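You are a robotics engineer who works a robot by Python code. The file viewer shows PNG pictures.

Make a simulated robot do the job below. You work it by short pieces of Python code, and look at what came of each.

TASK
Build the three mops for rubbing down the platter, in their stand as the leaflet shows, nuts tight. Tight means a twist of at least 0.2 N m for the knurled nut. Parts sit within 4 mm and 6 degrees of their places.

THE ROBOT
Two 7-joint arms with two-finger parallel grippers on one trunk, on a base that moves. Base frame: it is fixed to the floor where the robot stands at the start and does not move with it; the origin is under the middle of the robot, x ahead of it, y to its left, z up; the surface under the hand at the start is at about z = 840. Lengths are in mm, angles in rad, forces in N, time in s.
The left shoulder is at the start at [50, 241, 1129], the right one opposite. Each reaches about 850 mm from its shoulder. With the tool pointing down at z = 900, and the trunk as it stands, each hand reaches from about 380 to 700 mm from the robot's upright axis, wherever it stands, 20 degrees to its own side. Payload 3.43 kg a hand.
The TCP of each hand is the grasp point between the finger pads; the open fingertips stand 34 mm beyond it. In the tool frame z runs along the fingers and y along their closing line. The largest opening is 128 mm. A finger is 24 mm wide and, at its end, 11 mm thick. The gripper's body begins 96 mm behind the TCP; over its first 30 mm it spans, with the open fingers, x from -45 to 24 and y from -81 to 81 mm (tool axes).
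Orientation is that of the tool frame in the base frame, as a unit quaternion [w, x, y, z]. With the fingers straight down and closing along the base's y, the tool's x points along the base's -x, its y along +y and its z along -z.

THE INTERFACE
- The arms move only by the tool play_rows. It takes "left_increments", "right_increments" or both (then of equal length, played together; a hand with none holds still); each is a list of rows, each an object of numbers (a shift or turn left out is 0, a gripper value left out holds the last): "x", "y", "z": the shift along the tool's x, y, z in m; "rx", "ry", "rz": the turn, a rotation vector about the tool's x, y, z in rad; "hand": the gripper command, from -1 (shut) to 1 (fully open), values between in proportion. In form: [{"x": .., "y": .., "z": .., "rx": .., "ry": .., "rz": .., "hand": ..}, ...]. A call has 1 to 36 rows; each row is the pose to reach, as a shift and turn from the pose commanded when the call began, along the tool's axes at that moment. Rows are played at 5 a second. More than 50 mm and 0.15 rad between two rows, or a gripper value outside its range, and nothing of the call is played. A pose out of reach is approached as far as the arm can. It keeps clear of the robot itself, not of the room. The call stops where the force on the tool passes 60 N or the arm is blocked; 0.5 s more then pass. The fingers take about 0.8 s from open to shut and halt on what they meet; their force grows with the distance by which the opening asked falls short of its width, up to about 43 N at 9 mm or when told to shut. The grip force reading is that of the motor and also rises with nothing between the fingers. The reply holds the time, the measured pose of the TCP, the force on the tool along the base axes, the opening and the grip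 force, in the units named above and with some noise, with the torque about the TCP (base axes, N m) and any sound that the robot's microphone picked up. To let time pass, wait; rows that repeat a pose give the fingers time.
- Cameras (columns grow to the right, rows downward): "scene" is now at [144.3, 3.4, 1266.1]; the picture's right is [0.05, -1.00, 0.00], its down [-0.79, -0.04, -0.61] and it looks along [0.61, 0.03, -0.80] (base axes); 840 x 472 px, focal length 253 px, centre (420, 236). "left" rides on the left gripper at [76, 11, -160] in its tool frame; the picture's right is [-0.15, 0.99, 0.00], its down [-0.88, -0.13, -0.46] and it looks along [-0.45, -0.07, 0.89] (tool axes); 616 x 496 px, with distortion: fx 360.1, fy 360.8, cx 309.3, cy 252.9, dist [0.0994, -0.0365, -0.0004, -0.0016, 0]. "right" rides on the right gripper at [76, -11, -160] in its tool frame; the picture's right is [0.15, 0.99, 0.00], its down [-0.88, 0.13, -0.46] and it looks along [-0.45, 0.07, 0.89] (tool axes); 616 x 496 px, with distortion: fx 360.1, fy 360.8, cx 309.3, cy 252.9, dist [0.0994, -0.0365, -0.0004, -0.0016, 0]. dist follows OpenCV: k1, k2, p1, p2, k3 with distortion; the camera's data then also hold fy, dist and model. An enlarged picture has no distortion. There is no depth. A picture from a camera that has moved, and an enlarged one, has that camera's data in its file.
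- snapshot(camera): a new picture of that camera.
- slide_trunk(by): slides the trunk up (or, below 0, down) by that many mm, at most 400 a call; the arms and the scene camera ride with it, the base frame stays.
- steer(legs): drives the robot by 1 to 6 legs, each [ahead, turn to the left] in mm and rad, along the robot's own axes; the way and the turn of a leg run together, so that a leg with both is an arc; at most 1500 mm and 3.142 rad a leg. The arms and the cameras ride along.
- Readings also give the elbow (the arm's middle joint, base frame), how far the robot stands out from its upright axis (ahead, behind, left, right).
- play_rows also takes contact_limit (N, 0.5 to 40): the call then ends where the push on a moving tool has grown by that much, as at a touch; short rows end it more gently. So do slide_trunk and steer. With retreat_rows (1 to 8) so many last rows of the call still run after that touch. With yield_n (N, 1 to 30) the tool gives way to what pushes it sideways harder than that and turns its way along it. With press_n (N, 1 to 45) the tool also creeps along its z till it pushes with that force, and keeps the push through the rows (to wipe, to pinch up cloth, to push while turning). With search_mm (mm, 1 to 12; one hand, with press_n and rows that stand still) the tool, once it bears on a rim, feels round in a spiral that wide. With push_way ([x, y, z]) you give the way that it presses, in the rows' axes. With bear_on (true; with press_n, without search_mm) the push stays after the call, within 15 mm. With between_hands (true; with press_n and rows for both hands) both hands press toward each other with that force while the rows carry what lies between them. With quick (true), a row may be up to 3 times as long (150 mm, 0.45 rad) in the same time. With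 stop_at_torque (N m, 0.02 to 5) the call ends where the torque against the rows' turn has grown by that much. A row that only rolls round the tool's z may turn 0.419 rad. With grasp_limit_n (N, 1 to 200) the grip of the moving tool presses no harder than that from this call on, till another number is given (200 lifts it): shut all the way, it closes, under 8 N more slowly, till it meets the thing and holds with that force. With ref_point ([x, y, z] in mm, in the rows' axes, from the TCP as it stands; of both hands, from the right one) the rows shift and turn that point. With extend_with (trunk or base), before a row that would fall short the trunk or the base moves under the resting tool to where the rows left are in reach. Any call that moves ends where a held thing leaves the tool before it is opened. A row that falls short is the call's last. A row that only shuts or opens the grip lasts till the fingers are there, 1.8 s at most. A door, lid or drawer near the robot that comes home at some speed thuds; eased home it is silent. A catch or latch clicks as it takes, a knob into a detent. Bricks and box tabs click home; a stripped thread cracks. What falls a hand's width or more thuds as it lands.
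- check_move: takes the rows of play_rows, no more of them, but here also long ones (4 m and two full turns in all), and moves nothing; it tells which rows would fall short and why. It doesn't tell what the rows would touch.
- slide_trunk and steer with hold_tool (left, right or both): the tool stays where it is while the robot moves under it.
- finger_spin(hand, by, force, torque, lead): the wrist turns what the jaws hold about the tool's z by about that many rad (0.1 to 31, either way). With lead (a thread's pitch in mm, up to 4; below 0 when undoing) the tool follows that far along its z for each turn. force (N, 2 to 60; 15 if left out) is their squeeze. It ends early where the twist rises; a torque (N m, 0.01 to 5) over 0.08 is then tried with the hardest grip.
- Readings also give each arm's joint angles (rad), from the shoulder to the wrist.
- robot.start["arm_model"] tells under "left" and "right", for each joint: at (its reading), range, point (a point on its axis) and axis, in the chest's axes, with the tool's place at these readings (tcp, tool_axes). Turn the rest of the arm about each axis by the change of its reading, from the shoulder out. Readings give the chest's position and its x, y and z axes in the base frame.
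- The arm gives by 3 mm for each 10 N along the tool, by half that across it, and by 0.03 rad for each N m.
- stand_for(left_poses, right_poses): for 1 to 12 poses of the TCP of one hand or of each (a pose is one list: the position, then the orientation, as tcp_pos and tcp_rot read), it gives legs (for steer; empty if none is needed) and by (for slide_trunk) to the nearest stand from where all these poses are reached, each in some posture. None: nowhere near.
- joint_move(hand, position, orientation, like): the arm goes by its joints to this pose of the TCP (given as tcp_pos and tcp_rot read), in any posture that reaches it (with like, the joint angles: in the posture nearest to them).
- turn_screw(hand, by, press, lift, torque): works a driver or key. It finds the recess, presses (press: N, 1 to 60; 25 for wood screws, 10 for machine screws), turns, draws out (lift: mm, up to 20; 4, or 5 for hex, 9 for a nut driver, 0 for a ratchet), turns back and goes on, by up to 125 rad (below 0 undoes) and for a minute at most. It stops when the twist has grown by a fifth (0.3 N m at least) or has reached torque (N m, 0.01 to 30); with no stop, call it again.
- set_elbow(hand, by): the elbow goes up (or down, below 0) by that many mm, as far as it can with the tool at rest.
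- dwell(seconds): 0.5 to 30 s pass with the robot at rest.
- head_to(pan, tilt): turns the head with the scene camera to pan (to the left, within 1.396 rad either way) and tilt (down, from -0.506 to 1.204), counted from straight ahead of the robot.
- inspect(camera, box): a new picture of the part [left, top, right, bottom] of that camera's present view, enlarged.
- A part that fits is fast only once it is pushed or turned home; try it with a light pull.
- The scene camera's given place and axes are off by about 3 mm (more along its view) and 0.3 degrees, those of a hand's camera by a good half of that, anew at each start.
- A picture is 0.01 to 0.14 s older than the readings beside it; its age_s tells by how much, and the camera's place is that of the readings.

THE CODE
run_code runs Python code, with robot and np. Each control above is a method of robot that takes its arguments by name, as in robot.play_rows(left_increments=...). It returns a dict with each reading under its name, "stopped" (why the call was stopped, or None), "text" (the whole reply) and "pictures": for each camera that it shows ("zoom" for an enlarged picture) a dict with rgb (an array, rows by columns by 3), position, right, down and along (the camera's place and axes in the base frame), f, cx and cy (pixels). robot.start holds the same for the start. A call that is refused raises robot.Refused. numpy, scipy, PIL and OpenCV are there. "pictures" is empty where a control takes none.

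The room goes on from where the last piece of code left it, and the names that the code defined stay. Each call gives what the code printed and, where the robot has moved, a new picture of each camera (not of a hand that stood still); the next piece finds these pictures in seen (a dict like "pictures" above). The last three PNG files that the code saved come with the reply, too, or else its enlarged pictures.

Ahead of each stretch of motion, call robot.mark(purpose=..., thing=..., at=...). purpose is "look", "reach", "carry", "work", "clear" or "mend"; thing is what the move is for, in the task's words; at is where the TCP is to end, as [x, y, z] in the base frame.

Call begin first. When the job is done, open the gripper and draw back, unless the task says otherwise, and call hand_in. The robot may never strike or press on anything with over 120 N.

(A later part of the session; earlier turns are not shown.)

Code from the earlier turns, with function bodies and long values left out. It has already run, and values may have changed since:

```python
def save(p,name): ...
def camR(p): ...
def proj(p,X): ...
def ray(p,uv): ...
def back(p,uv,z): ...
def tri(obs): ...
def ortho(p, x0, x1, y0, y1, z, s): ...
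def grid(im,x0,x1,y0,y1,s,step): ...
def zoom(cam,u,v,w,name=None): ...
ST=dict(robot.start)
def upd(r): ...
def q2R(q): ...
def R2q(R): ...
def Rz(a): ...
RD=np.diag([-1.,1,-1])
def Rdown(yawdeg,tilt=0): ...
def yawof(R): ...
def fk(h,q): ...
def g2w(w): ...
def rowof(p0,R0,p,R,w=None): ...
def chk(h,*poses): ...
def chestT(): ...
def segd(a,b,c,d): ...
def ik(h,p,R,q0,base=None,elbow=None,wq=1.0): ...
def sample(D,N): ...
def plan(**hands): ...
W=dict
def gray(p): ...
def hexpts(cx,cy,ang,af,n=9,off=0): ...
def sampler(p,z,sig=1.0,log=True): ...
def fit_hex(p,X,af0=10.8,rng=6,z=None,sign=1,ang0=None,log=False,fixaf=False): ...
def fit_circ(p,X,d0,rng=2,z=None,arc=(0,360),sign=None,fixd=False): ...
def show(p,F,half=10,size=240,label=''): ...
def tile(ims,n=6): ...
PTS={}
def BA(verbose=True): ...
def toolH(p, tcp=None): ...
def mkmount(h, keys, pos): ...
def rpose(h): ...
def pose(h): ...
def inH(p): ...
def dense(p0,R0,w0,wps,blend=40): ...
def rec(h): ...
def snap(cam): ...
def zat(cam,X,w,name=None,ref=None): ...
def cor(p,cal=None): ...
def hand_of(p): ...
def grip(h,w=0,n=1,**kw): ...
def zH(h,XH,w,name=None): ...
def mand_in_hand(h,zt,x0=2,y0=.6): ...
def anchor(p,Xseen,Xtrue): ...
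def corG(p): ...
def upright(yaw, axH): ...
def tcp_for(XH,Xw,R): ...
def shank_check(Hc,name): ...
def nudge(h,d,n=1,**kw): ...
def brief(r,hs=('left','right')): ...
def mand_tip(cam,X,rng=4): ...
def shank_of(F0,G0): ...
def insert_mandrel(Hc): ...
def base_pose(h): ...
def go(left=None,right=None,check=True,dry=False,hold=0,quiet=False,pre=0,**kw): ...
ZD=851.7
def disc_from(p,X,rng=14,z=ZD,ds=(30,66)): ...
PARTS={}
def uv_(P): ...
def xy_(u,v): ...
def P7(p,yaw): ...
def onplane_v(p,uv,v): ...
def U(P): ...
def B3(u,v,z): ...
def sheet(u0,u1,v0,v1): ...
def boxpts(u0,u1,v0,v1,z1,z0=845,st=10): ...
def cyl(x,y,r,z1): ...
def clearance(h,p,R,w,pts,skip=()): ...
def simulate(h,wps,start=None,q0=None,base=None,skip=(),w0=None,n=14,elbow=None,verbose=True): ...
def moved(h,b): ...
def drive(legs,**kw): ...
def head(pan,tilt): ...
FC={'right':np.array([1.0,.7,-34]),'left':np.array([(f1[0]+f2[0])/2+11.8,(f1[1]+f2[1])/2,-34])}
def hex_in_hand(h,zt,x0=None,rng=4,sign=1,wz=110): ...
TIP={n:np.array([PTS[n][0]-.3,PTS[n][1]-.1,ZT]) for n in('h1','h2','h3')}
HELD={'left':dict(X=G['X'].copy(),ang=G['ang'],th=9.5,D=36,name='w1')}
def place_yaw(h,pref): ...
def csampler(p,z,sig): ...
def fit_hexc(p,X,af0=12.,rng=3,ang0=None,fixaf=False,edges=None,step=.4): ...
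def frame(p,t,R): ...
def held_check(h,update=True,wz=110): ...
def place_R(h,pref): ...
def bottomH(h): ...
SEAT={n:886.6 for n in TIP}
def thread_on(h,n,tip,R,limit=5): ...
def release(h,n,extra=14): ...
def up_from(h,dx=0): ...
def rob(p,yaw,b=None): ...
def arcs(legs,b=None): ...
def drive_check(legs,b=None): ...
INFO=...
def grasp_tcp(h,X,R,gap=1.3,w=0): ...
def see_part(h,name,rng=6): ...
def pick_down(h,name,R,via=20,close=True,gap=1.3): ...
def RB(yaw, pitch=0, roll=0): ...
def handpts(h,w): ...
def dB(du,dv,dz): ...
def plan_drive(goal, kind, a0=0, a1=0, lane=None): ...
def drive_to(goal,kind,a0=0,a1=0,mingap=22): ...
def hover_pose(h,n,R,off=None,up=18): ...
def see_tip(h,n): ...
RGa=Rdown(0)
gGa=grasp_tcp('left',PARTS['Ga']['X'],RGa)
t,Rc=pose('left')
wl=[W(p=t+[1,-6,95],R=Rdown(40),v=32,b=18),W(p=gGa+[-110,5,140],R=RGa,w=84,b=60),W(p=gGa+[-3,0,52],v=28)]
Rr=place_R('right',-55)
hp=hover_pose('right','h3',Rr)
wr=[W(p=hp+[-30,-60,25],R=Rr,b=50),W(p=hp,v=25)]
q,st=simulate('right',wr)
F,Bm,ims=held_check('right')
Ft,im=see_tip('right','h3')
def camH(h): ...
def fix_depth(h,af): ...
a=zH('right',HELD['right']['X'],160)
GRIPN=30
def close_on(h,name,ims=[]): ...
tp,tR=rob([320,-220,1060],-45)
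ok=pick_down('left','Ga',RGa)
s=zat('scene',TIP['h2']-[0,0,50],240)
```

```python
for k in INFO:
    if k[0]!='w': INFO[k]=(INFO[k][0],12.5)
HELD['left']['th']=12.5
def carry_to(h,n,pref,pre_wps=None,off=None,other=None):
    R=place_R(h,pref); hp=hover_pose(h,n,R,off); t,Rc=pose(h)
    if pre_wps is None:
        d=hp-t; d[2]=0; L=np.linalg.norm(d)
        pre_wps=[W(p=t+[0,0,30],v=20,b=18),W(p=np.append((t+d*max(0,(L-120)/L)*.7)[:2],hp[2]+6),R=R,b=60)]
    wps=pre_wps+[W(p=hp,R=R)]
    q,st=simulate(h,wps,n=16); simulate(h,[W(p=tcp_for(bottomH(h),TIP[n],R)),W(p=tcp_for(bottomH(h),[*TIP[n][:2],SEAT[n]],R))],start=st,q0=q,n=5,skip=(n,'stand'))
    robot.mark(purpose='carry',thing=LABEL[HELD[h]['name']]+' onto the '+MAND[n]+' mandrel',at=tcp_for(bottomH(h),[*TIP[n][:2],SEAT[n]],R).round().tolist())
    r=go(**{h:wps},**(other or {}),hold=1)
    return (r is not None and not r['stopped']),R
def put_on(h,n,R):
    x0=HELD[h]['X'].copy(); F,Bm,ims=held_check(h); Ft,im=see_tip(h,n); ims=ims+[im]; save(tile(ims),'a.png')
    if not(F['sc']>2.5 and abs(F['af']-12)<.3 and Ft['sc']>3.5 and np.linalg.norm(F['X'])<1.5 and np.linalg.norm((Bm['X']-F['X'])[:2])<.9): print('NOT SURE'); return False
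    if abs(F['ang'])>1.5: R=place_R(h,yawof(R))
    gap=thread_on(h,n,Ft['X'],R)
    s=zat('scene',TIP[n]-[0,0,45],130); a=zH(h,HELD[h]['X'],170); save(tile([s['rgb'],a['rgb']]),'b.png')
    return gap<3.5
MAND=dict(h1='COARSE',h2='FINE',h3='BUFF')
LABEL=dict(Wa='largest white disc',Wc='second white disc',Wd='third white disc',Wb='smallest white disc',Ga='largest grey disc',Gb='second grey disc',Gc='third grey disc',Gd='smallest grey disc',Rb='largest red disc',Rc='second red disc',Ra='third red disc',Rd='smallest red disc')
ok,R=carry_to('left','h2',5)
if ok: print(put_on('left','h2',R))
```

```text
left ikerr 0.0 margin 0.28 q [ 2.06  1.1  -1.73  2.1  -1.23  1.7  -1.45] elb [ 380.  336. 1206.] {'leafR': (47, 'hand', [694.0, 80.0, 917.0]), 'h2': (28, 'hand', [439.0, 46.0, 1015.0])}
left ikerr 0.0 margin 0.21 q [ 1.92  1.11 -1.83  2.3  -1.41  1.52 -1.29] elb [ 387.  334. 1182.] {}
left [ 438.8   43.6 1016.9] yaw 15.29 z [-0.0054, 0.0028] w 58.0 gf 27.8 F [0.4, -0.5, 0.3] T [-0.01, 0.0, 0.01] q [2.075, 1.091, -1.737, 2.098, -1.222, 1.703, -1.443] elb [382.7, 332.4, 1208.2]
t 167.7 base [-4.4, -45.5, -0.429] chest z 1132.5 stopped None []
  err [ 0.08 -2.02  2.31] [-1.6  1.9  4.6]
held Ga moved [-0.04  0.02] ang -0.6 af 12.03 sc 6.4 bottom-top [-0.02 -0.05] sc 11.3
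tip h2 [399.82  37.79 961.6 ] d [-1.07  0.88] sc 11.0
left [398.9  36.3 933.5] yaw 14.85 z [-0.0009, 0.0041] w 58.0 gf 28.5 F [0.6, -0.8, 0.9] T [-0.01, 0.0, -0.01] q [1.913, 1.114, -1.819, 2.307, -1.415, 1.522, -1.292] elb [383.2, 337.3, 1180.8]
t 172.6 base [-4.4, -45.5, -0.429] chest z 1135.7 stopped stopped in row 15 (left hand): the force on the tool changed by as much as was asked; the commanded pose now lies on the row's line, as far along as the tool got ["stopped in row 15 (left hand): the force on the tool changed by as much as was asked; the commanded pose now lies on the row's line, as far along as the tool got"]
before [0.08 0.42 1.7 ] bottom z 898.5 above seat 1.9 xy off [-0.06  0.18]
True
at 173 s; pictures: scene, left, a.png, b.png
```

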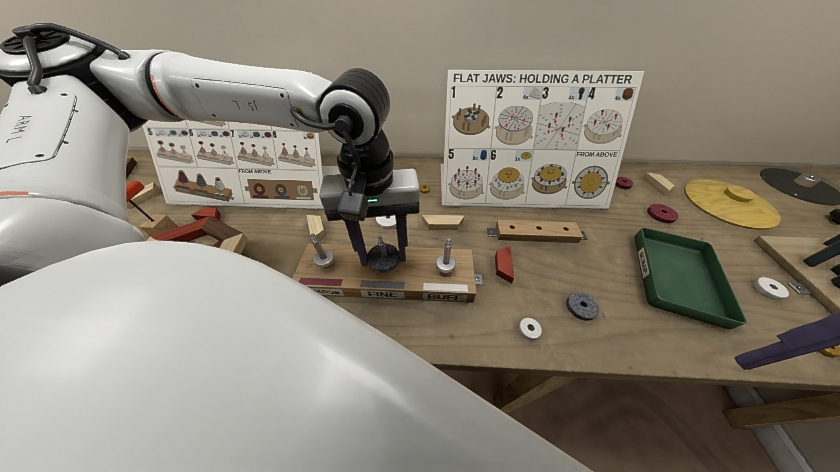

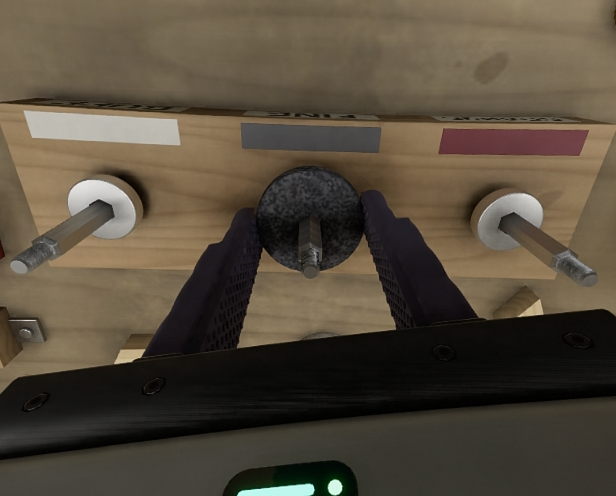

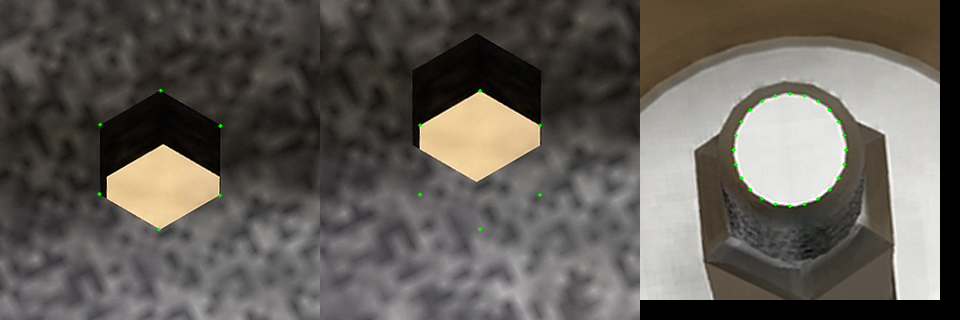

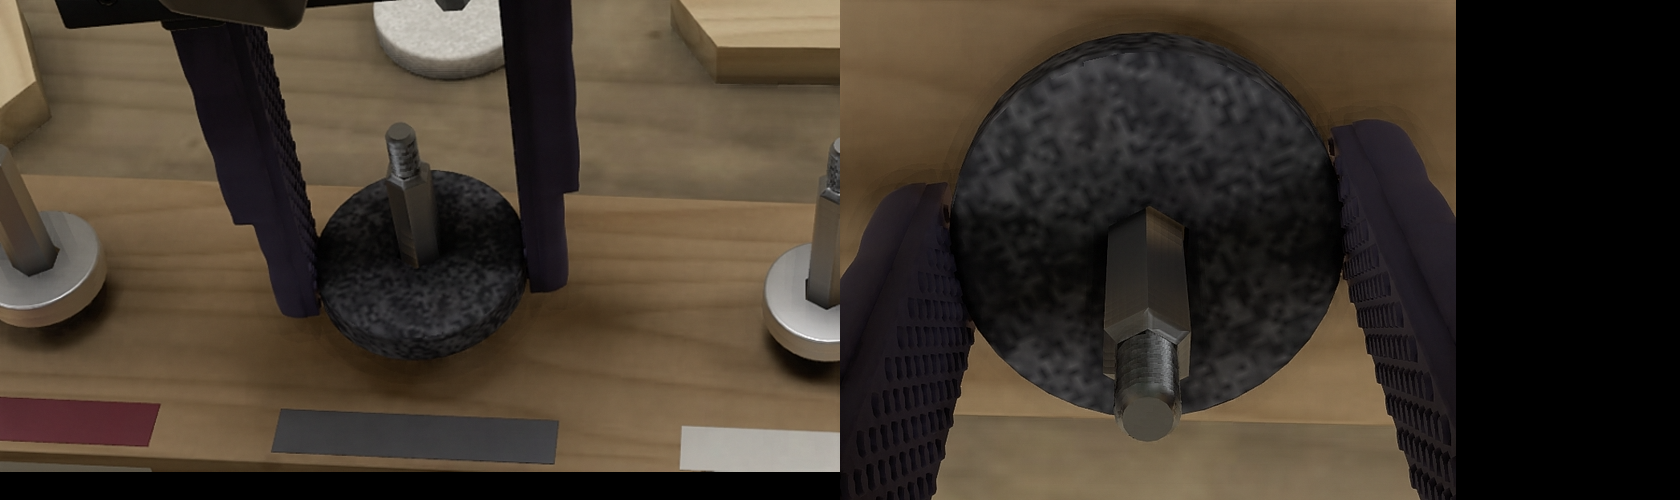

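```python
def fwd(h,d,dz):
    t,R=pose(h); y=np.radians(yawof(R)); return t+[d*np.cos(y),d*np.sin(y),dz]
robot.mark(purpose='clear',thing='largest grey disc',at=[460,52,960])
release('left','h2',extra=20)
RWa=Rdown(-5); g=grasp_tcp('left',PARTS['Wa']['X'],RWa)
wps=[W(p=fwd('left',4,22),v=22,b=12),W(p=fwd('left',75,32),b=30,w=84),W(p=g+[-3,0,52],R=RWa,v=28)]
simulate('left',wps)
robot.mark(purpose='reach',thing='largest white disc',at=g.round().tolist())
r=go(left=wps,hold=1)
ok=pick_down('left','Wa',RWa); print(ok)
if ok: ok,R=carry_to('left','h3',-10)
if ok: print(put_on('left','h3',R))
```

```text
left ikerr 0.0 margin 0.20 q [ 1.84  1.07 -1.83  1.76 -1.45  1.52 -2.14] elb [ 397.  324. 1175.] {'stand': (24, 'hand', [398.0, 38.0, 933.0]), 'h1': (44, 'hand', [412.0, 41.0, 956.0]), 'h2': (34, 'hand', [402.0, 39.0, 948.0]), 'h3': (49, 'hand', [398.0, 38.0, 933.0])}
left [552.6  67.6 925.2] yaw -5.01 z [-0.0034, -0.0001] w 84.0 gf 0.1 F [0.3, -0.1, 0.0] T [-0.01, 0.01, -0.01] q [1.817, 1.07, -1.81, 1.752, -1.457, 1.531, -2.14] elb [398.2, 323.7, 1174.6]
t 175.5 base [-4.4, -45.5, -0.429] chest z 1136.1 stopped None []
  err [-0.57  0.16 -1.8 ] [-0.1  3.4 -0.2]
see Wa [557.03  68.5  851.7 ] d [-1.29 -0.09] ang -18.1 af 11.96 sc 8.4
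left [555.8  66.6 874.2] yaw -4.93 z [-0.0013, 0.0034] w 84.0 gf 0.0 F [-0.6, 0.6, -0.1] T [-0.01, -0.02, 0.0] q [1.716, 1.063, -1.84, 1.745, -1.525, 1.422, -2.135] elb [400.5, 321.1, 1156.4]
t 177.0 base [-4.4, -45.5, -0.429] chest z 1136.1 stopped None []
  err [ 0.91 -0.75 -0.8 ] [3.4 1.3 1.2]
see Wa [558.14  67.93 851.7 ] d [ 1.11 -0.57] ang -18.0 af 11.97 sc 7.9
in hand [  2.25   1.45 -22.5 ] overlap 11.5
width 58.2 gf 26.8 F [0.0, 0.9, 0.0]
held Wa moved [0.1 0. ] ang -0.2 af 11.97 sc 7.4 bottom-top [-0.01 -0.06] sc 4.4
True
left ikerr 0.0 margin 0.31 q [ 1.97  0.73 -1.69  1.89 -1.24  1.62 -1.26] elb [ 428.  231. 1229.] {'h3': (27, 'hand', [446.0, -68.0, 1015.0])}
left ikerr 0.0 margin 0.38 q [ 1.85  0.69 -1.78  2.04 -1.39  1.45 -1.09] elb [ 439.  217. 1200.] {}
left [ 447.1  -68.7 1016.1] yaw 17.91 z [-0.0048, 0.0055] w 58.2 gf 27.2 F [-0.2, 0.3, -0.9] T [-0.02, 0.04, 0.0] q [2.0, 0.716, -1.716, 1.868, -1.218, 1.618, -1.267] elb [426.2, 227.6, 1232.8]
t 180.9 base [-4.4, -45.5, -0.429] chest z 1133.8 stopped None []
  err [ 0.81 -1.18  1.5 ] [ 2.9  2.3 -1.3]
held Wa moved [-0.02 -0.01] ang 0.5 af 11.98 sc 5.7 bottom-top [-0.06 -0.  ] sc 7.6
tip h3 [410.05 -77.25 961.6 ] d [0.04 0.58] sc 10.1
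left [408.2 -78.9 934.2] yaw 18.12 z [-0.0009, -0.0031] w 58.2 gf 27.4 F [-0.3, -0.5, 1.0] T [-0.01, 0.01, 0.01] q [1.868, 0.696, -1.792, 2.044, -1.379, 1.442, -1.096] elb [436.3, 220.3, 1202.5]
t 185.8 base [-4.4, -45.5, -0.429] chest z 1135.6 stopped stopped in row 15 (left hand): the force on the tool changed by as much as was asked; the commanded pose now lies on the row's line, as far along as the tool got ["stopped in row 15 (left hand): the force on the tool changed by as much as was asked; the commanded pose now lies on the row's line, as far along as the tool got"]
before [-0.89  1.49  3.99] bottom z 899.2 above seat 2.6 xy off [-0.05  0.19]
True
at 186 s; pictures: scene, left, a.png, b.png
```

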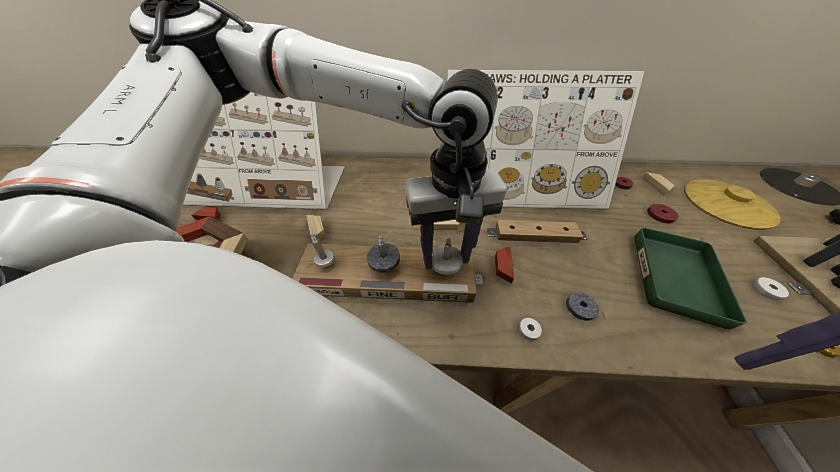

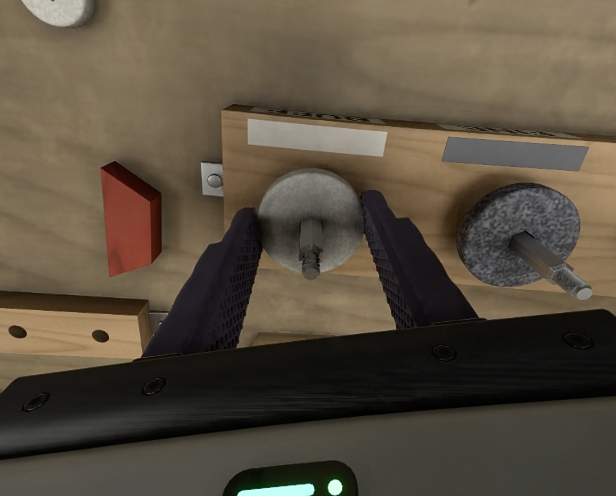

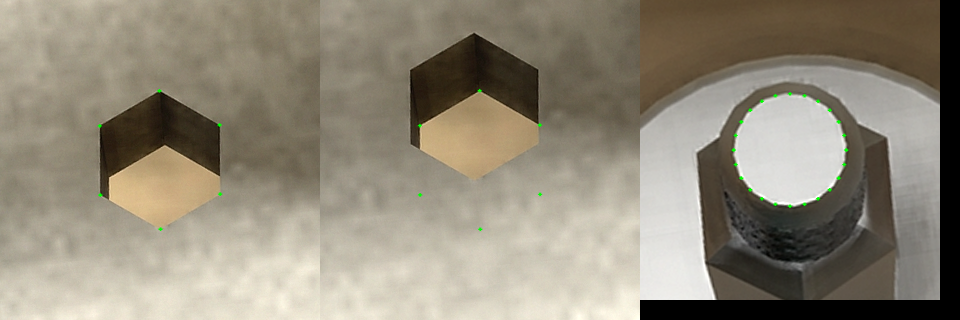

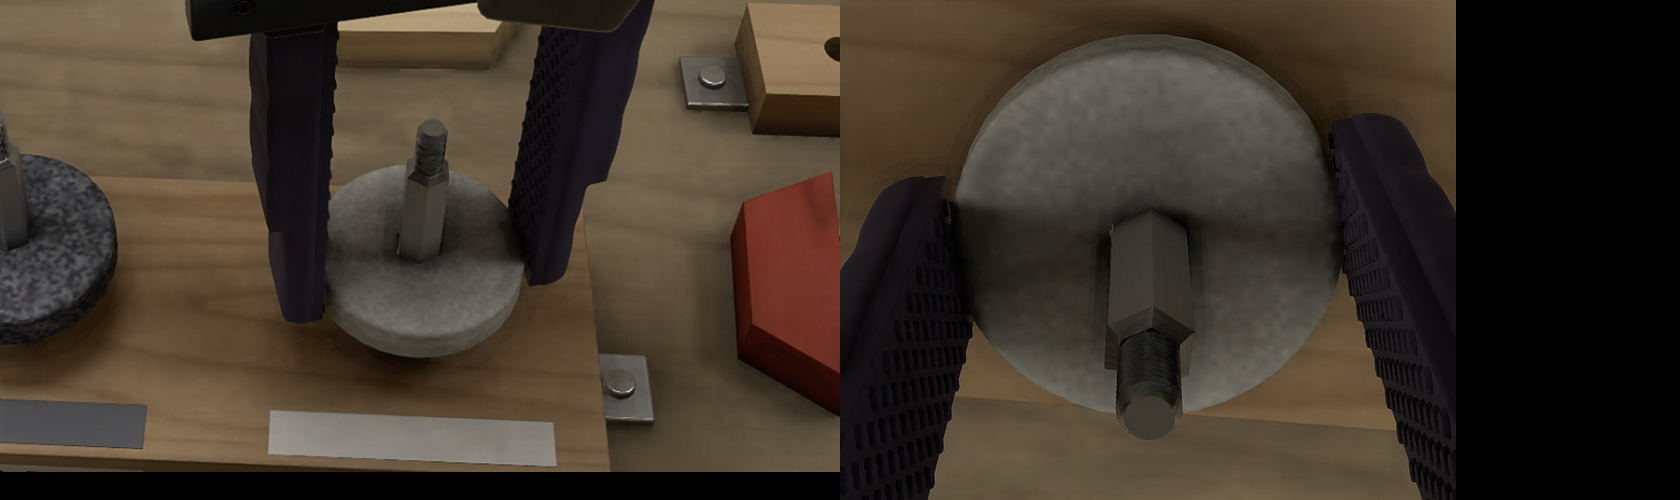

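```python
robot.mark(purpose='clear',thing='largest white disc',at=[480,62,1070])
release('left','h3',extra=16)
tp,tR=rob([390,300,1070],45)
r=go(left=[up_from('left',8),W(p=tp,R=tR,w=76)])
s=zat('scene',TIP['h2']-[0,0,50],240); save(s,'b.png')
goal=(*xy_(-35,-900),-1.42)
RRc=Rdown(8); g=grasp_tcp('left',PARTS['Rc']['X'],RRc); b=(*goal,1134)
q,st=simulate('left',[W(p=g+[-60,50,130],R=RRc,b=60),W(p=g+[-3,0,52],v=28)],start=moved('left',b),base=b); simulate('left',[W(p=g)],start=st,q0=q,base=b,n=4)
t,R=moved('right',b); print('right hand v',uv_(t))
legs=plan_drive(goal,1,-55,0); drive_check(legs);
```

```text
left [ 473.8   66.2 1070.2] yaw 20.25 z [-0.0005, 0.0041] w 76.4 gf 0.1 F [0.6, 0.6, 0.1] T [0.02, 0.01, -0.03] q [2.119, 1.091, -1.669, 1.92, -1.194, 1.85, -1.496] elb [378.7, 337.1, 1214.8]
t 188.8 base [-4.4, -45.5, -0.429] chest z 1135.7 stopped None []
  err [-1.25  1.11  0.2 ] [ 4.1  0.5 -2.9]
left ikerr 0.0 margin 0.04 q [ 1.87  1.36 -1.87  0.92 -1.52  1.6  -2.03] elb [ 591. -949. 1153.] {'wallR': (47, 'hand', [393.0, -1239.0, 1070.0])}
left ikerr 0.0 margin 0.41 q [ 1.74  1.35 -1.91  0.9  -1.43  1.46 -2.05] elb [ 591. -954. 1142.] {}
right hand v [ -230.72 -1233.39]
end 37 -900 -1.42 uv [ -35. -900.] edge gap 53 leg gap 128
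at 189 s; pictures: scene, left, b.png
```

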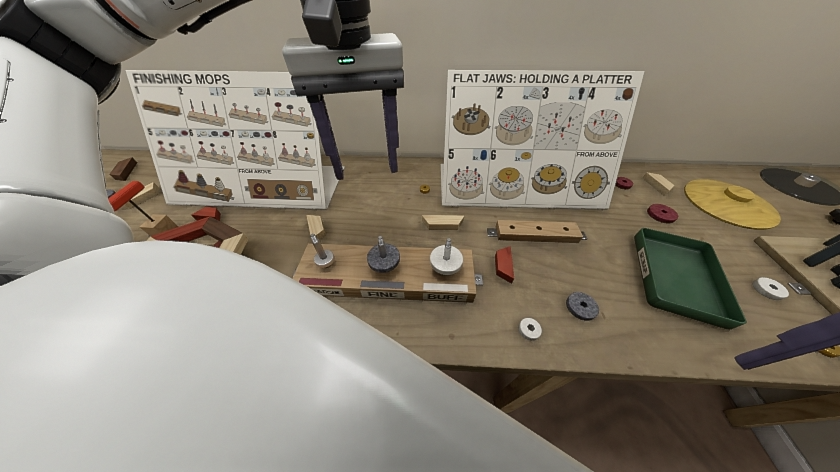

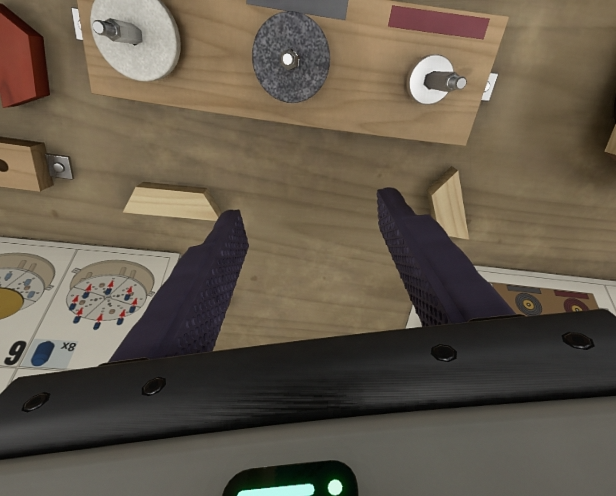

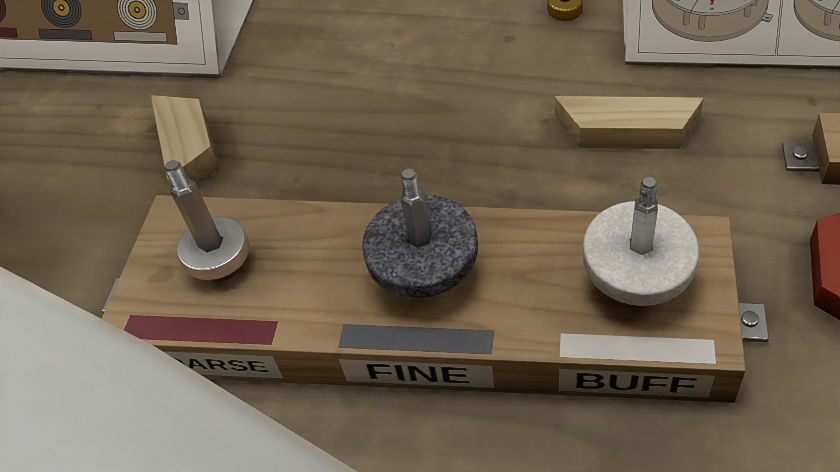

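```python
robot.mark(purpose='reach',thing='second red disc',at=g.round().tolist())
goal=(*xy_(-30,-885),-1.36)
r=drive_to(goal,1,-55,0)
wps=[W(p=g+[-70,20,120],R=RRc,b=60),W(p=g+[-3,0,52],v=28)]
q,st=simulate('left',wps); simulate('left',[W(p=g)],start=st,q0=q,n=4)
go(left=wps+[W(p=g)],dry=True)
```

```text
[[-55.0, -1.056], [885.2, 0.0], [0.0, 0.125]]
end 41 -885 -1.36 uv [ -30. -885.] edge gap 53 leg gap 125
[[881.5, 0.012], [0.0, 0.119]]
end 41 -885 -1.36 uv [ -30. -885.] edge gap 76 leg gap 127
left [  428.7 -1212.2  1070.9] yaw -32.97 z [0.0058, 0.0047] w 76.4 gf 0.0 F [-0.6, 0.1, -0.1] T [0.02, 0.0, -0.04] q [2.117, 1.089, -1.667, 1.922, -1.196, 1.854, -1.494] elb [586.2, -975.4, 1217.7]
right [  -93.1 -1256.7  1061.8] yaw -122.42 z [-0.0007, 0.0037] w 83.5 gf 0.0 F [-0.5, 0.7, -0.1] T [-0.02, 0.01, 0.0] q [2.068, 1.0, -1.513, 2.206, -1.058, 1.784, -1.086] elb [-382.1, -1215.3, 1224.0]
t 197.5 base [51.7, -902.9, -1.346] chest z 1134.9 stopped None []
stands out [450.0, 280.0, 571.0, 550.0]
left ikerr 0.0 margin 0.12 q [ 1.84  1.27 -1.87  0.96 -1.48  1.58 -1.97] elb [ 605. -939. 1158.] {}
left ikerr 0.0 margin 0.43 q [ 1.72  1.26 -1.89  0.94 -1.43  1.45 -1.99] elb [ 605. -944. 1145.] {}
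CHECK 15 rows: every row is in reach
at 198 s; pictures: scene, right, left
```

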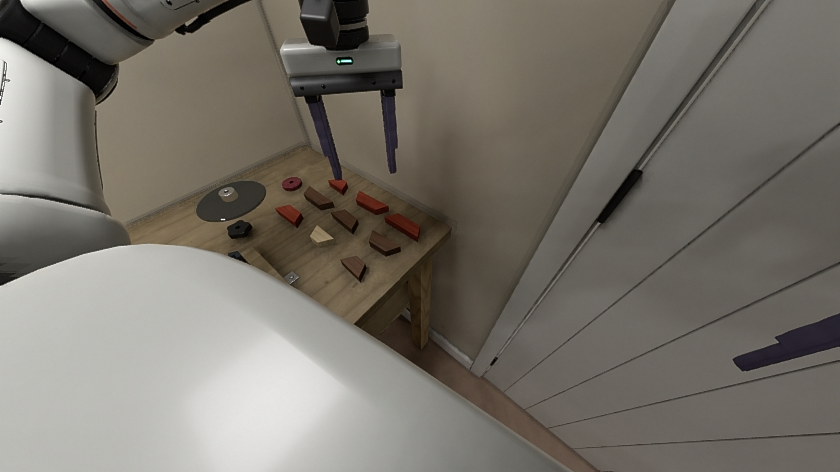

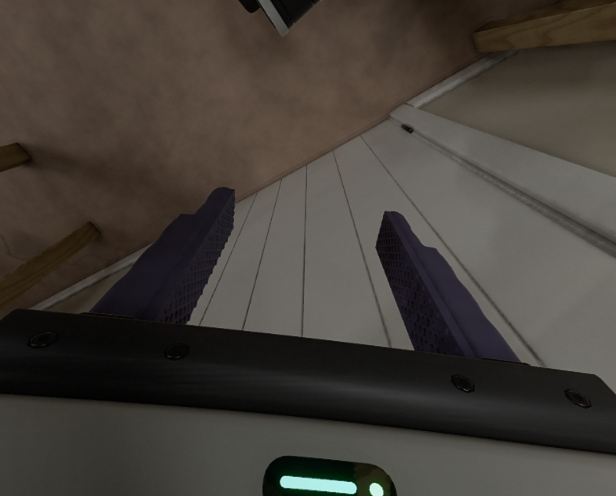

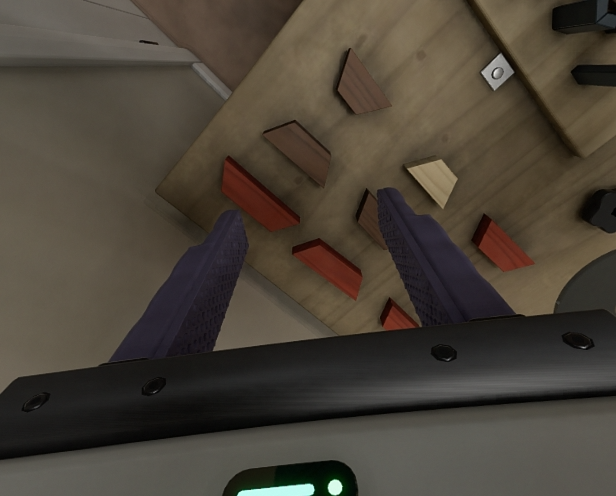

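```python
r=go(left=wps,hold=1)
ok=pick_down('left','Rc',RRc); print(ok)
```

```text
left [  777.2 -1186.2   927. ] yaw 8.15 z [0.0007, 0.0006] w 76.4 gf 0.1 F [0.1, 0.1, 0.1] T [0.0, 0.02, 0.0] q [1.827, 1.269, -1.859, 0.953, -1.487, 1.581, -1.974] elb [604.9, -937.1, 1156.4]
t 200.5 base [51.6, -902.9, -1.346] chest z 1134.7 stopped None []
  err [ 0.55 -0.31  0.  ] [ 0.6 -0.7  2.6]
see Rc [  778.57 -1182.31   851.7 ] d [-2.92  1.97] ang -8.9 af 12.04 sc 5.7
left [  777.3 -1184.8   873.4] yaw 8.06 z [0.0058, -0.0008] w 76.4 gf 0.0 F [0.3, -0.4, 0.3] T [0.01, 0.02, 0.05] q [1.703, 1.279, -1.869, 0.97, -1.445, 1.449, -1.97] elb [606.3, -938.1, 1142.3]
t 201.8 base [51.6, -902.9, -1.346] chest z 1134.7 stopped None []
  err [ 0.56 -0.88 -1.6 ] [-0.8 -5.8  1.1]
see Rc [  778.14 -1183.22   851.7 ] d [-0.43 -0.91] ang -9.1 af 11.97 sc 6.5
in hand [  0.93   1.48 -21.7 ] overlap 12.3
width 50.5 gf 28.0 F [-0.4, 0.0, -0.5]
held Rc moved [ 0.01 -0.05] ang 0.1 af 11.98 sc 6.7 bottom-top [-0.05 -0.04] sc 6.3
True
at 203 s; pictures: scene, left, a.png
```

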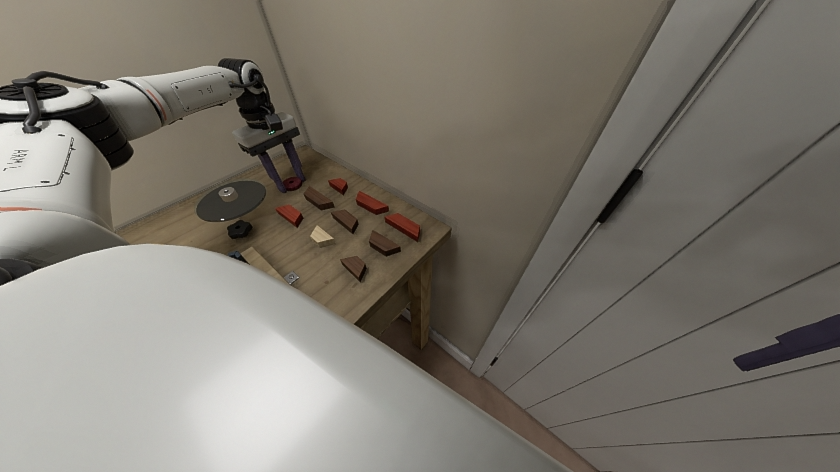

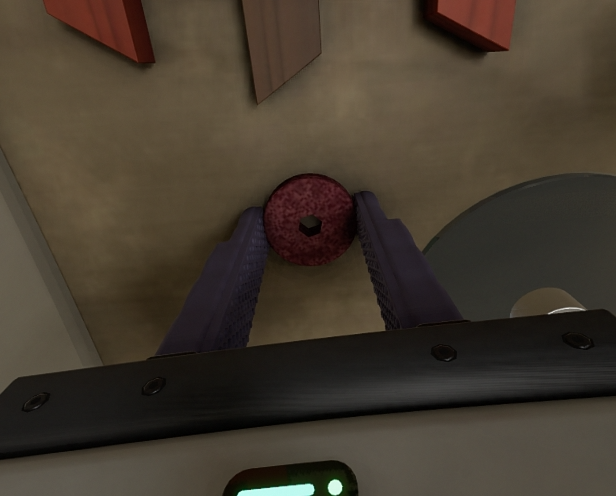

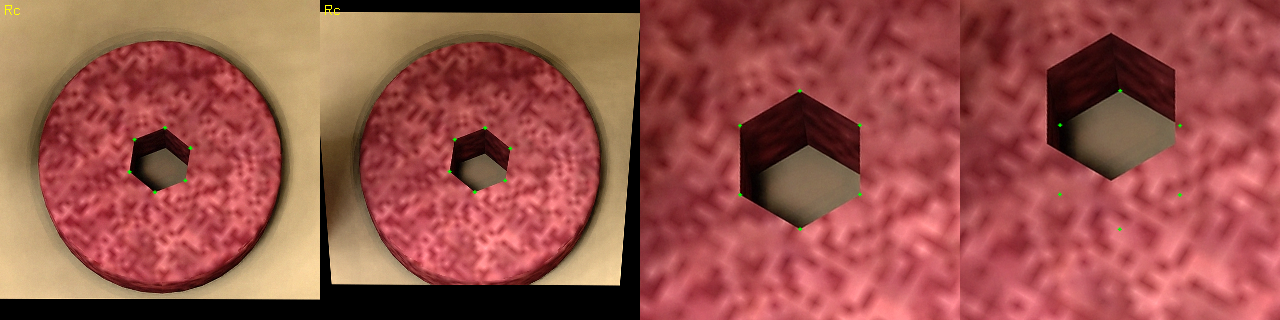

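```python
t,R=pose('left'); tp,tR=rob([370,300,1070],50)
robot.mark(purpose='carry',thing='second red disc to the stand',at=tp.round().tolist())
wps=[W(p=t+[0,0,45],v=22,b=25),W(p=t+[-110,15,170],b=70),W(p=tp,R=tR)]; simulate('left',wps)
r=go(left=wps)
RRb=Rdown(-8); gRb=grasp_tcp('right',PARTS['Rb']['X'],RRb)
robot.mark(purpose='reach',thing='largest red disc',at=gRb.round().tolist())
goal=(*xy_(-25,-645),.52)
legs=plan_drive(goal,-1,0,0); print(legs); b=drive_check(legs)
q,st=simulate('right',[W(p=gRb+[-70,-20,120],R=RRb,b=60),W(p=gRb+[-3,0,52],v=28)],start=moved('right',b),base=b); simulate('right',[W(p=gRb)],start=st,q0=q,base=b,n=4)
```

```text
left ikerr 0.0 margin 0.05 q [ 2.1   1.13 -1.62  1.98 -1.18  1.87 -1.36] elb [ 592. -965. 1209.] {}
left [  426.  -1196.7  1070.2] yaw -27.37 z [-0.0039, 0.0009] w 50.0 gf 26.3 F [-1.1, -0.2, -0.4] T [-0.04, 0.0, 0.04] q [2.119, 1.136, -1.646, 1.984, -1.176, 1.859, -1.37] elb [593.1, -961.7, 1212.5]
t 206.7 base [51.6, -902.9, -1.346] chest z 1137.7 stopped None []
  err [-0.53  0.02  0.2 ] [ 0.9  3.9 -4.4]
[[0.0, -0.129], [-259.2, 0.0], [0.0, 1.995]]
end 27 -645 0.52 uv [ -25. -645.] edge gap 55 leg gap 102
right ikerr 0.0 margin 0.22 q [ 1.69  0.66 -1.7   1.21 -1.46  1.55 -1.93] elb [ 498. -853. 1166.] {'tray': (33, 'hand', [660.0, -600.0, 927.0])}
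right ikerr 0.0 margin 0.45 q [ 1.61  0.65 -1.73  1.2  -1.5   1.46 -1.94] elb [ 500. -850. 1144.] {'leafR': (56, 'hand', [663.0, -600.0, 875.0]), 'tray': (27, 'hand', [661.0, -600.0, 910.0])}
at 207 s; pictures: scene, left
```

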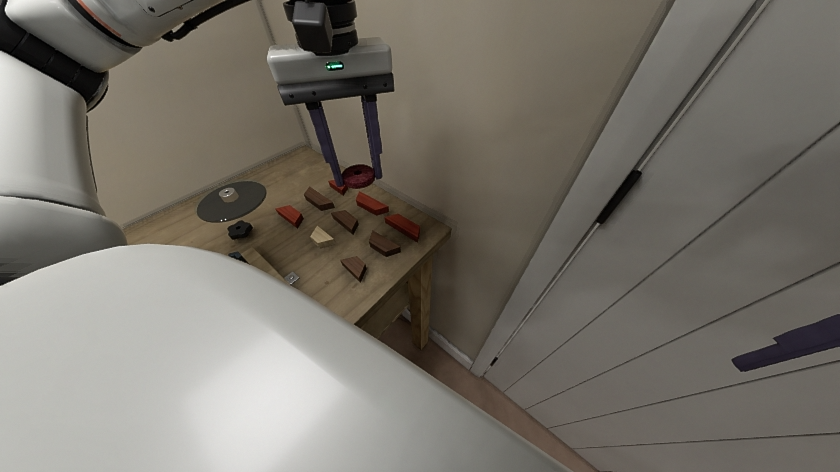

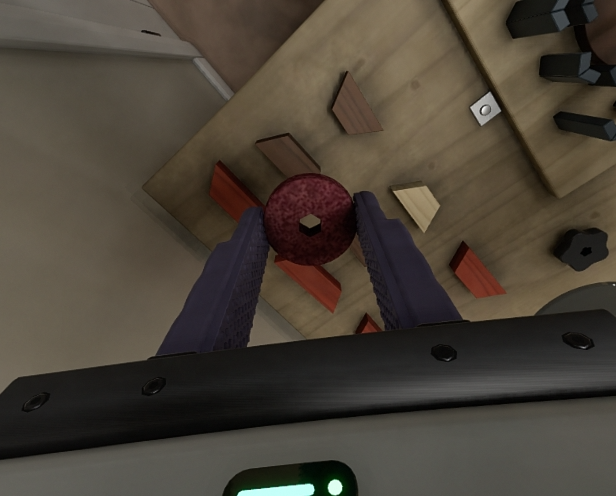

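```python
legs=plan_drive(goal,-1,-90,0); print(legs); drive_check(legs)
r=drive(legs)
head(-.1,.85)
wps=[W(p=gRb+[-70,-20,120],R=RRb,b=60,w=84),W(p=gRb+[-3,0,52],v=28)]
q,st=simulate('right',wps); simulate('right',[W(p=gRb)],start=st,q0=q,n=4)
if not r['stopped']:
    r=go(right=wps,hold=1)
    if r: ok=pick_down('right','Rb',RRb); print(ok)
```

```text
[[-90.0, -0.156], [-169.4, 0.0], [0.0, 2.022]]
end 27 -645 0.52 uv [ -25. -645.] edge gap 55 leg gap 102
left [ 204.8 -196.9 1068.8] yaw 78.84 z [0.0003, -0.0059] w 50.0 gf 26.2 F [-0.2, 0.0, -0.4] T [0.04, 0.02, 0.02] q [2.117, 1.136, -1.642, 1.983, -1.176, 1.859, -1.37] elb [-65.1, -107.6, 1214.4]
right [ 405.9 -681.  1060.1] yaw -16.19 z [-0.0021, -0.001] w 83.5 gf 0.0 F [-0.4, 0.5, -0.1] T [0.02, 0.05, 0.0] q [2.065, 1.0, -1.513, 2.208, -1.061, 1.782, -1.084] elb [447.3, -969.1, 1226.1]
t 213.6 base [28.5, -640.8, 0.503] chest z 1137.3 stopped None []
stands out [435.0, 280.0, 577.0, 551.0]
right ikerr 0.0 margin 0.23 q [ 1.69  0.64 -1.7   1.2  -1.46  1.55 -1.95] elb [ 495. -851. 1166.] {'tray': (33, 'hand', [660.0, -600.0, 927.0])}
right ikerr 0.0 margin 0.45 q [ 1.6   0.63 -1.72  1.18 -1.5   1.46 -1.96] elb [ 497. -848. 1143.] {'leafR': (56, 'hand', [663.0, -600.0, 875.0]), 'tray': (27, 'hand', [661.0, -600.0, 910.0])}
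right [ 659.6 -602.4  925.9] yaw -7.89 z [-0.006, -0.0028] w 83.5 gf 0.0 F [0.0, 0.1, -0.7] T [-0.01, 0.04, 0.04] q [1.667, 0.639, -1.658, 1.192, -1.484, 1.578, -1.953] elb [495.1, -851.3, 1160.5]
t 217.6 base [28.5, -640.8, 0.503] chest z 1137.2 stopped None []
  err [-0.75 -2.78 -1.1 ] [-2.8  6.   2. ]
see Rb [ 661.43 -601.43  851.7 ] d [-3.01 -2.36] ang -10.3 af 11.91 sc 5.9
right [ 659.8 -601.2  876.9] yaw -8.00 z [0.0012, -0.0012] w 83.5 gf 0.0 F [0.6, -0.5, -0.4] T [0.0, -0.03, 0.01] q [1.583, 0.642, -1.691, 1.201, -1.522, 1.468, -1.944] elb [497.4, -852.1, 1142.3]
t 219.0 base [28.5, -640.8, 0.503] chest z 1141.7 stopped None []
  err [-0.54  0.78  1.9 ] [-1.2 -1.2  0. ]
see Rb [ 661.15 -600.45  851.7 ] d [-0.27  0.98] ang -10.4 af 12.00 sc 6.7
in hand [  1.2    0.96 -25.2 ] overlap 8.8
width 58.2 gf 27.7 F [0.3, 0.7, -0.5]
held Rb moved [0.38 0.14] ang -0.1 af 12.01 sc 6.9 bottom-top [-0.03 -0.07] sc 4.0
True
at 221 s; pictures: scene, right, left, a.png
```

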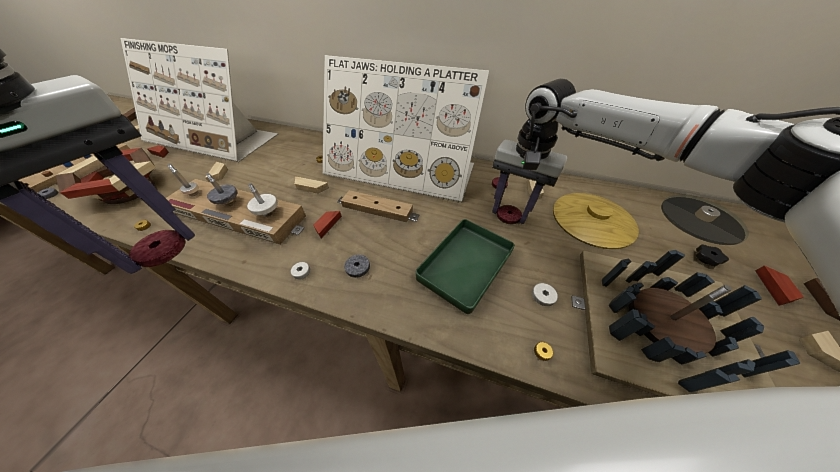

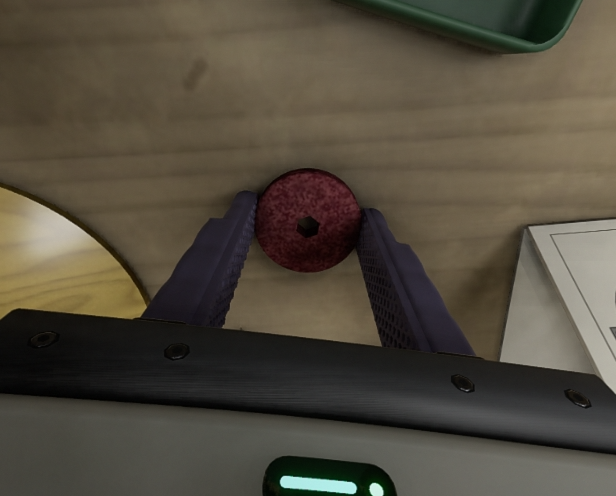

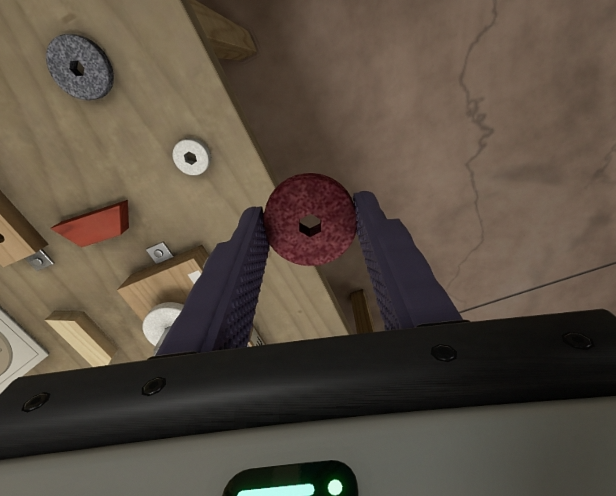

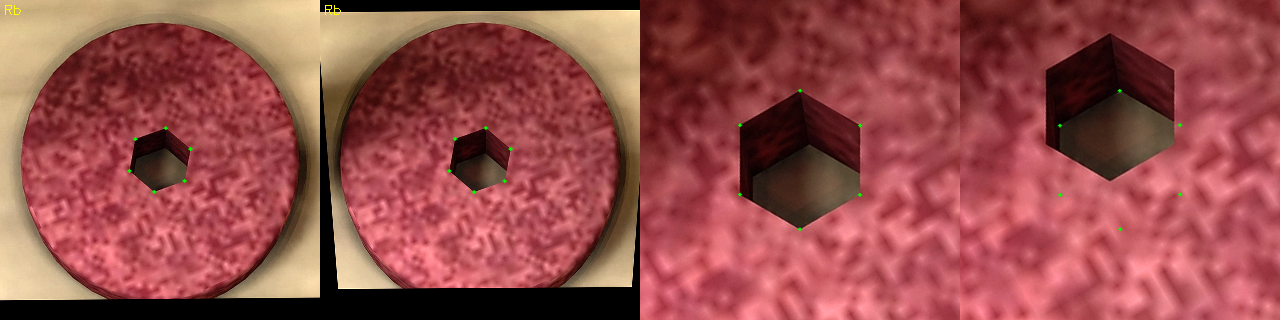

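```python
t,R=pose('right'); tp,tR=rob([370,-200,1060],-30)
robot.mark(purpose='carry',thing='largest red disc to the stand',at=[391,152,936])
wps=[W(p=t+[0,0,45],v=22,b=25),W(p=t+[-100,-15,165],b=70),W(p=tp,R=tR)]; simulate('right',wps)
r=go(right=wps)
HOME2=(-15,45,.08)
r=drive_to(HOME2,1,0,0)
R=place_R('right',-20); hp=hover_pose('right','h1',R); print(yawof(R))
q,st=simulate('right',[W(p=hp,R=R)]); print(chk('right',(hp,R),(tcp_for(bottomH('right'),TIP['h1'],R),R),(tcp_for(bottomH('right'),TIP['h1']-[0,0,66],R),R)))
```

```text
right ikerr 0.0 margin 0.22 q [ 1.96  0.87 -1.5   2.02 -1.18  1.79 -1.42] elb [ 468. -929. 1225.] {'leafR': (58, 'hand', [660.0, -601.0, 877.0]), 'tray': (28, 'hand', [660.0, -601.0, 877.0])}
right [ 452.9 -636.8 1058.8] yaw -1.23 z [0.0002, 0.0021] w 58.0 gf 25.6 F [-0.1, -1.0, 0.3] T [0.01, -0.04, 0.02] q [1.936, 0.871, -1.478, 2.007, -1.192, 1.798, -1.426] elb [471.6, -926.4, 1220.6]
t 223.8 base [28.5, -640.8, 0.503] chest z 1142.0 stopped None []
  err [ 3.82  0.87 -1.2 ] [ 2.1 -0.2 -0.9]
[[0.0, 1.131], [687.2, 0.0], [0.0, -1.554]]
end -15 45 0.08 uv [-11.  46.] edge gap 41 leg gap 97
[[688.0, -0.078], [0.0, -1.515]]
end -15 45 0.08 uv [-11.  46.] edge gap 41 leg gap 118
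left [ 341.4  367.3 1070.2] yaw 52.44 z [-0.0007, -0.0037] w 50.0 gf 25.9 F [1.0, 0.2, -0.6] T [-0.01, 0.01, -0.02] q [2.108, 1.141, -1.646, 1.991, -1.185, 1.85, -1.37] elb [138.1, 571.8, 1215.8]
right [ 369.5 -136.3 1060.4] yaw -27.64 z [-0.0011, 0.0011] w 58.0 gf 26.0 F [1.1, -0.6, -0.5] T [-0.01, 0.01, 0.01] q [1.934, 0.869, -1.477, 2.004, -1.194, 1.799, -1.426] elb [253.1, -405.4, 1219.6]
t 234.8 base [-15.7, 47.3, 0.049] chest z 1140.8 stopped None []
stands out [436.0, 280.0, 578.0, 526.0]
7.253712932869927
right ikerr 0.0 margin 0.20 q [ 1.82 -0.09 -1.53  1.18 -1.35  1.68 -1.93] elb [ 341. -129. 1217.] {'h2': (37, 'hand', [411.0, 66.0, 1031.0]), 'h3': (54, 'hand', [388.0, -46.0, 1047.0]), 'h1': (29, 'hand', [425.0, 133.0, 1021.0])}
every row is in reach
at 235 s; pictures: scene, right, left
```

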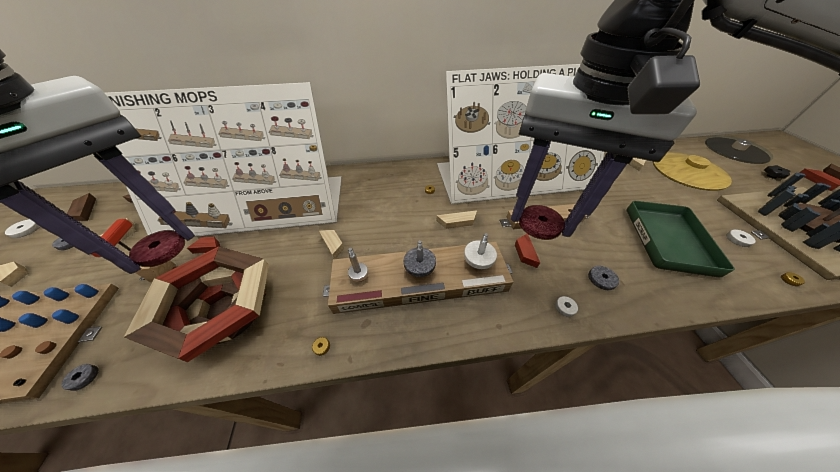

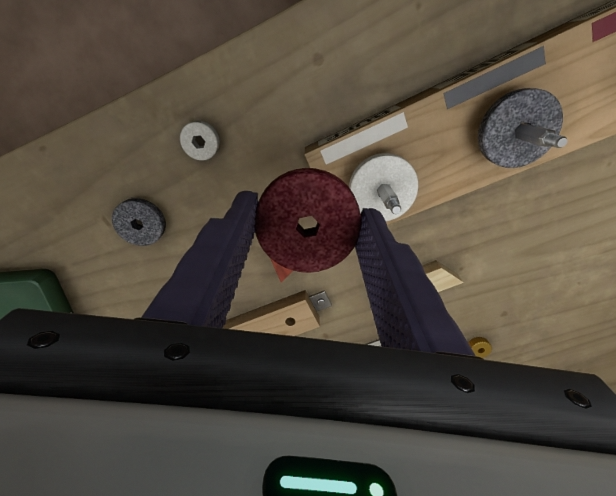

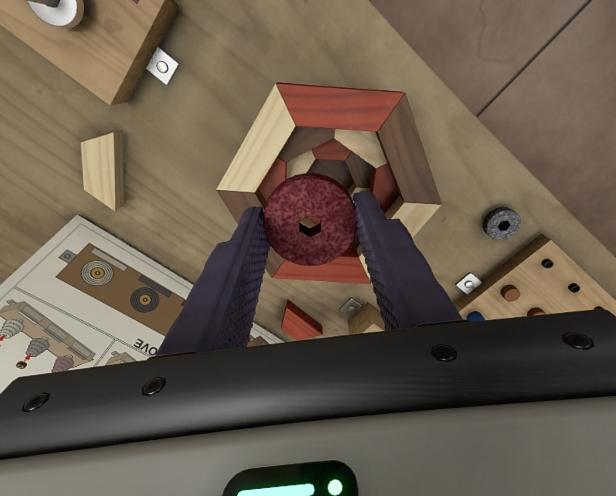

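```python
ok,R=carry_to('right','h1',0,pre_wps=[W(p=[425,60,1035],R=R,b=50)])
if ok: print(put_on('right','h1',R))
```

```text
right ikerr 0.0 margin 0.20 q [ 1.82 -0.09 -1.53  1.18 -1.35  1.68 -1.93] elb [ 341. -129. 1216.] {'h2': (39, 'hand', [422.0, 57.0, 1035.0]), 'h3': (55, 'hand', [391.0, -59.0, 1050.0]), 'h1': (29, 'hand', [430.0, 156.0, 1017.0])}
right ikerr 0.0 margin 0.31 q [ 1.7  -0.03 -1.62  1.44 -1.44  1.53 -1.76] elb [ 351. -147. 1179.] {}
right [ 429.1  157.  1015.3] yaw 7.24 z [0.0027, -0.0007] w 58.0 gf 25.5 F [-0.2, 0.2, -0.1] T [0.0, -0.03, -0.01] q [1.801, -0.091, -1.515, 1.189, -1.374, 1.688, -1.927] elb [342.0, -128.7, 1214.1]
t 237.1 base [-15.7, 47.3, 0.047] chest z 1140.5 stopped None []
  err [-0.42  1.04 -2.  ] [ 0.1 -1.2 -0.2]
held Rb moved [-0.12 -0.02] ang -6.5 af 12.03 sc 7.1 bottom-top [ 0.02 -0.05] sc 11.8
tip h1 [389.94 152.2  961.6 ] d [-1.4   0.29] sc 8.4
right [387.5 149.8 935.8] yaw 13.55 z [0.0019, 0.0017] w 58.0 gf 25.2 F [0.2, 1.5, 1.0] T [0.0, 0.01, -0.01] q [1.695, -0.024, -1.609, 1.449, -1.443, 1.543, -1.868] elb [350.2, -145.8, 1176.8]
t 242.2 base [-15.7, 47.3, 0.047] chest z 1137.9 stopped stopped in row 15 (right hand): the force on the tool changed by as much as was asked; the commanded pose now lies on the row's line, as far along as the tool got ["stopped in row 15 (right hand): the force on the tool changed by as much as was asked; the commanded pose now lies on the row's line, as far along as the tool got"]
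before [-0.5  -1.27  5.31] bottom z 898.1 above seat 1.5 xy off [-1.16 -1.2 ]
True
at 242 s; pictures: scene, right, a.png, b.png
```

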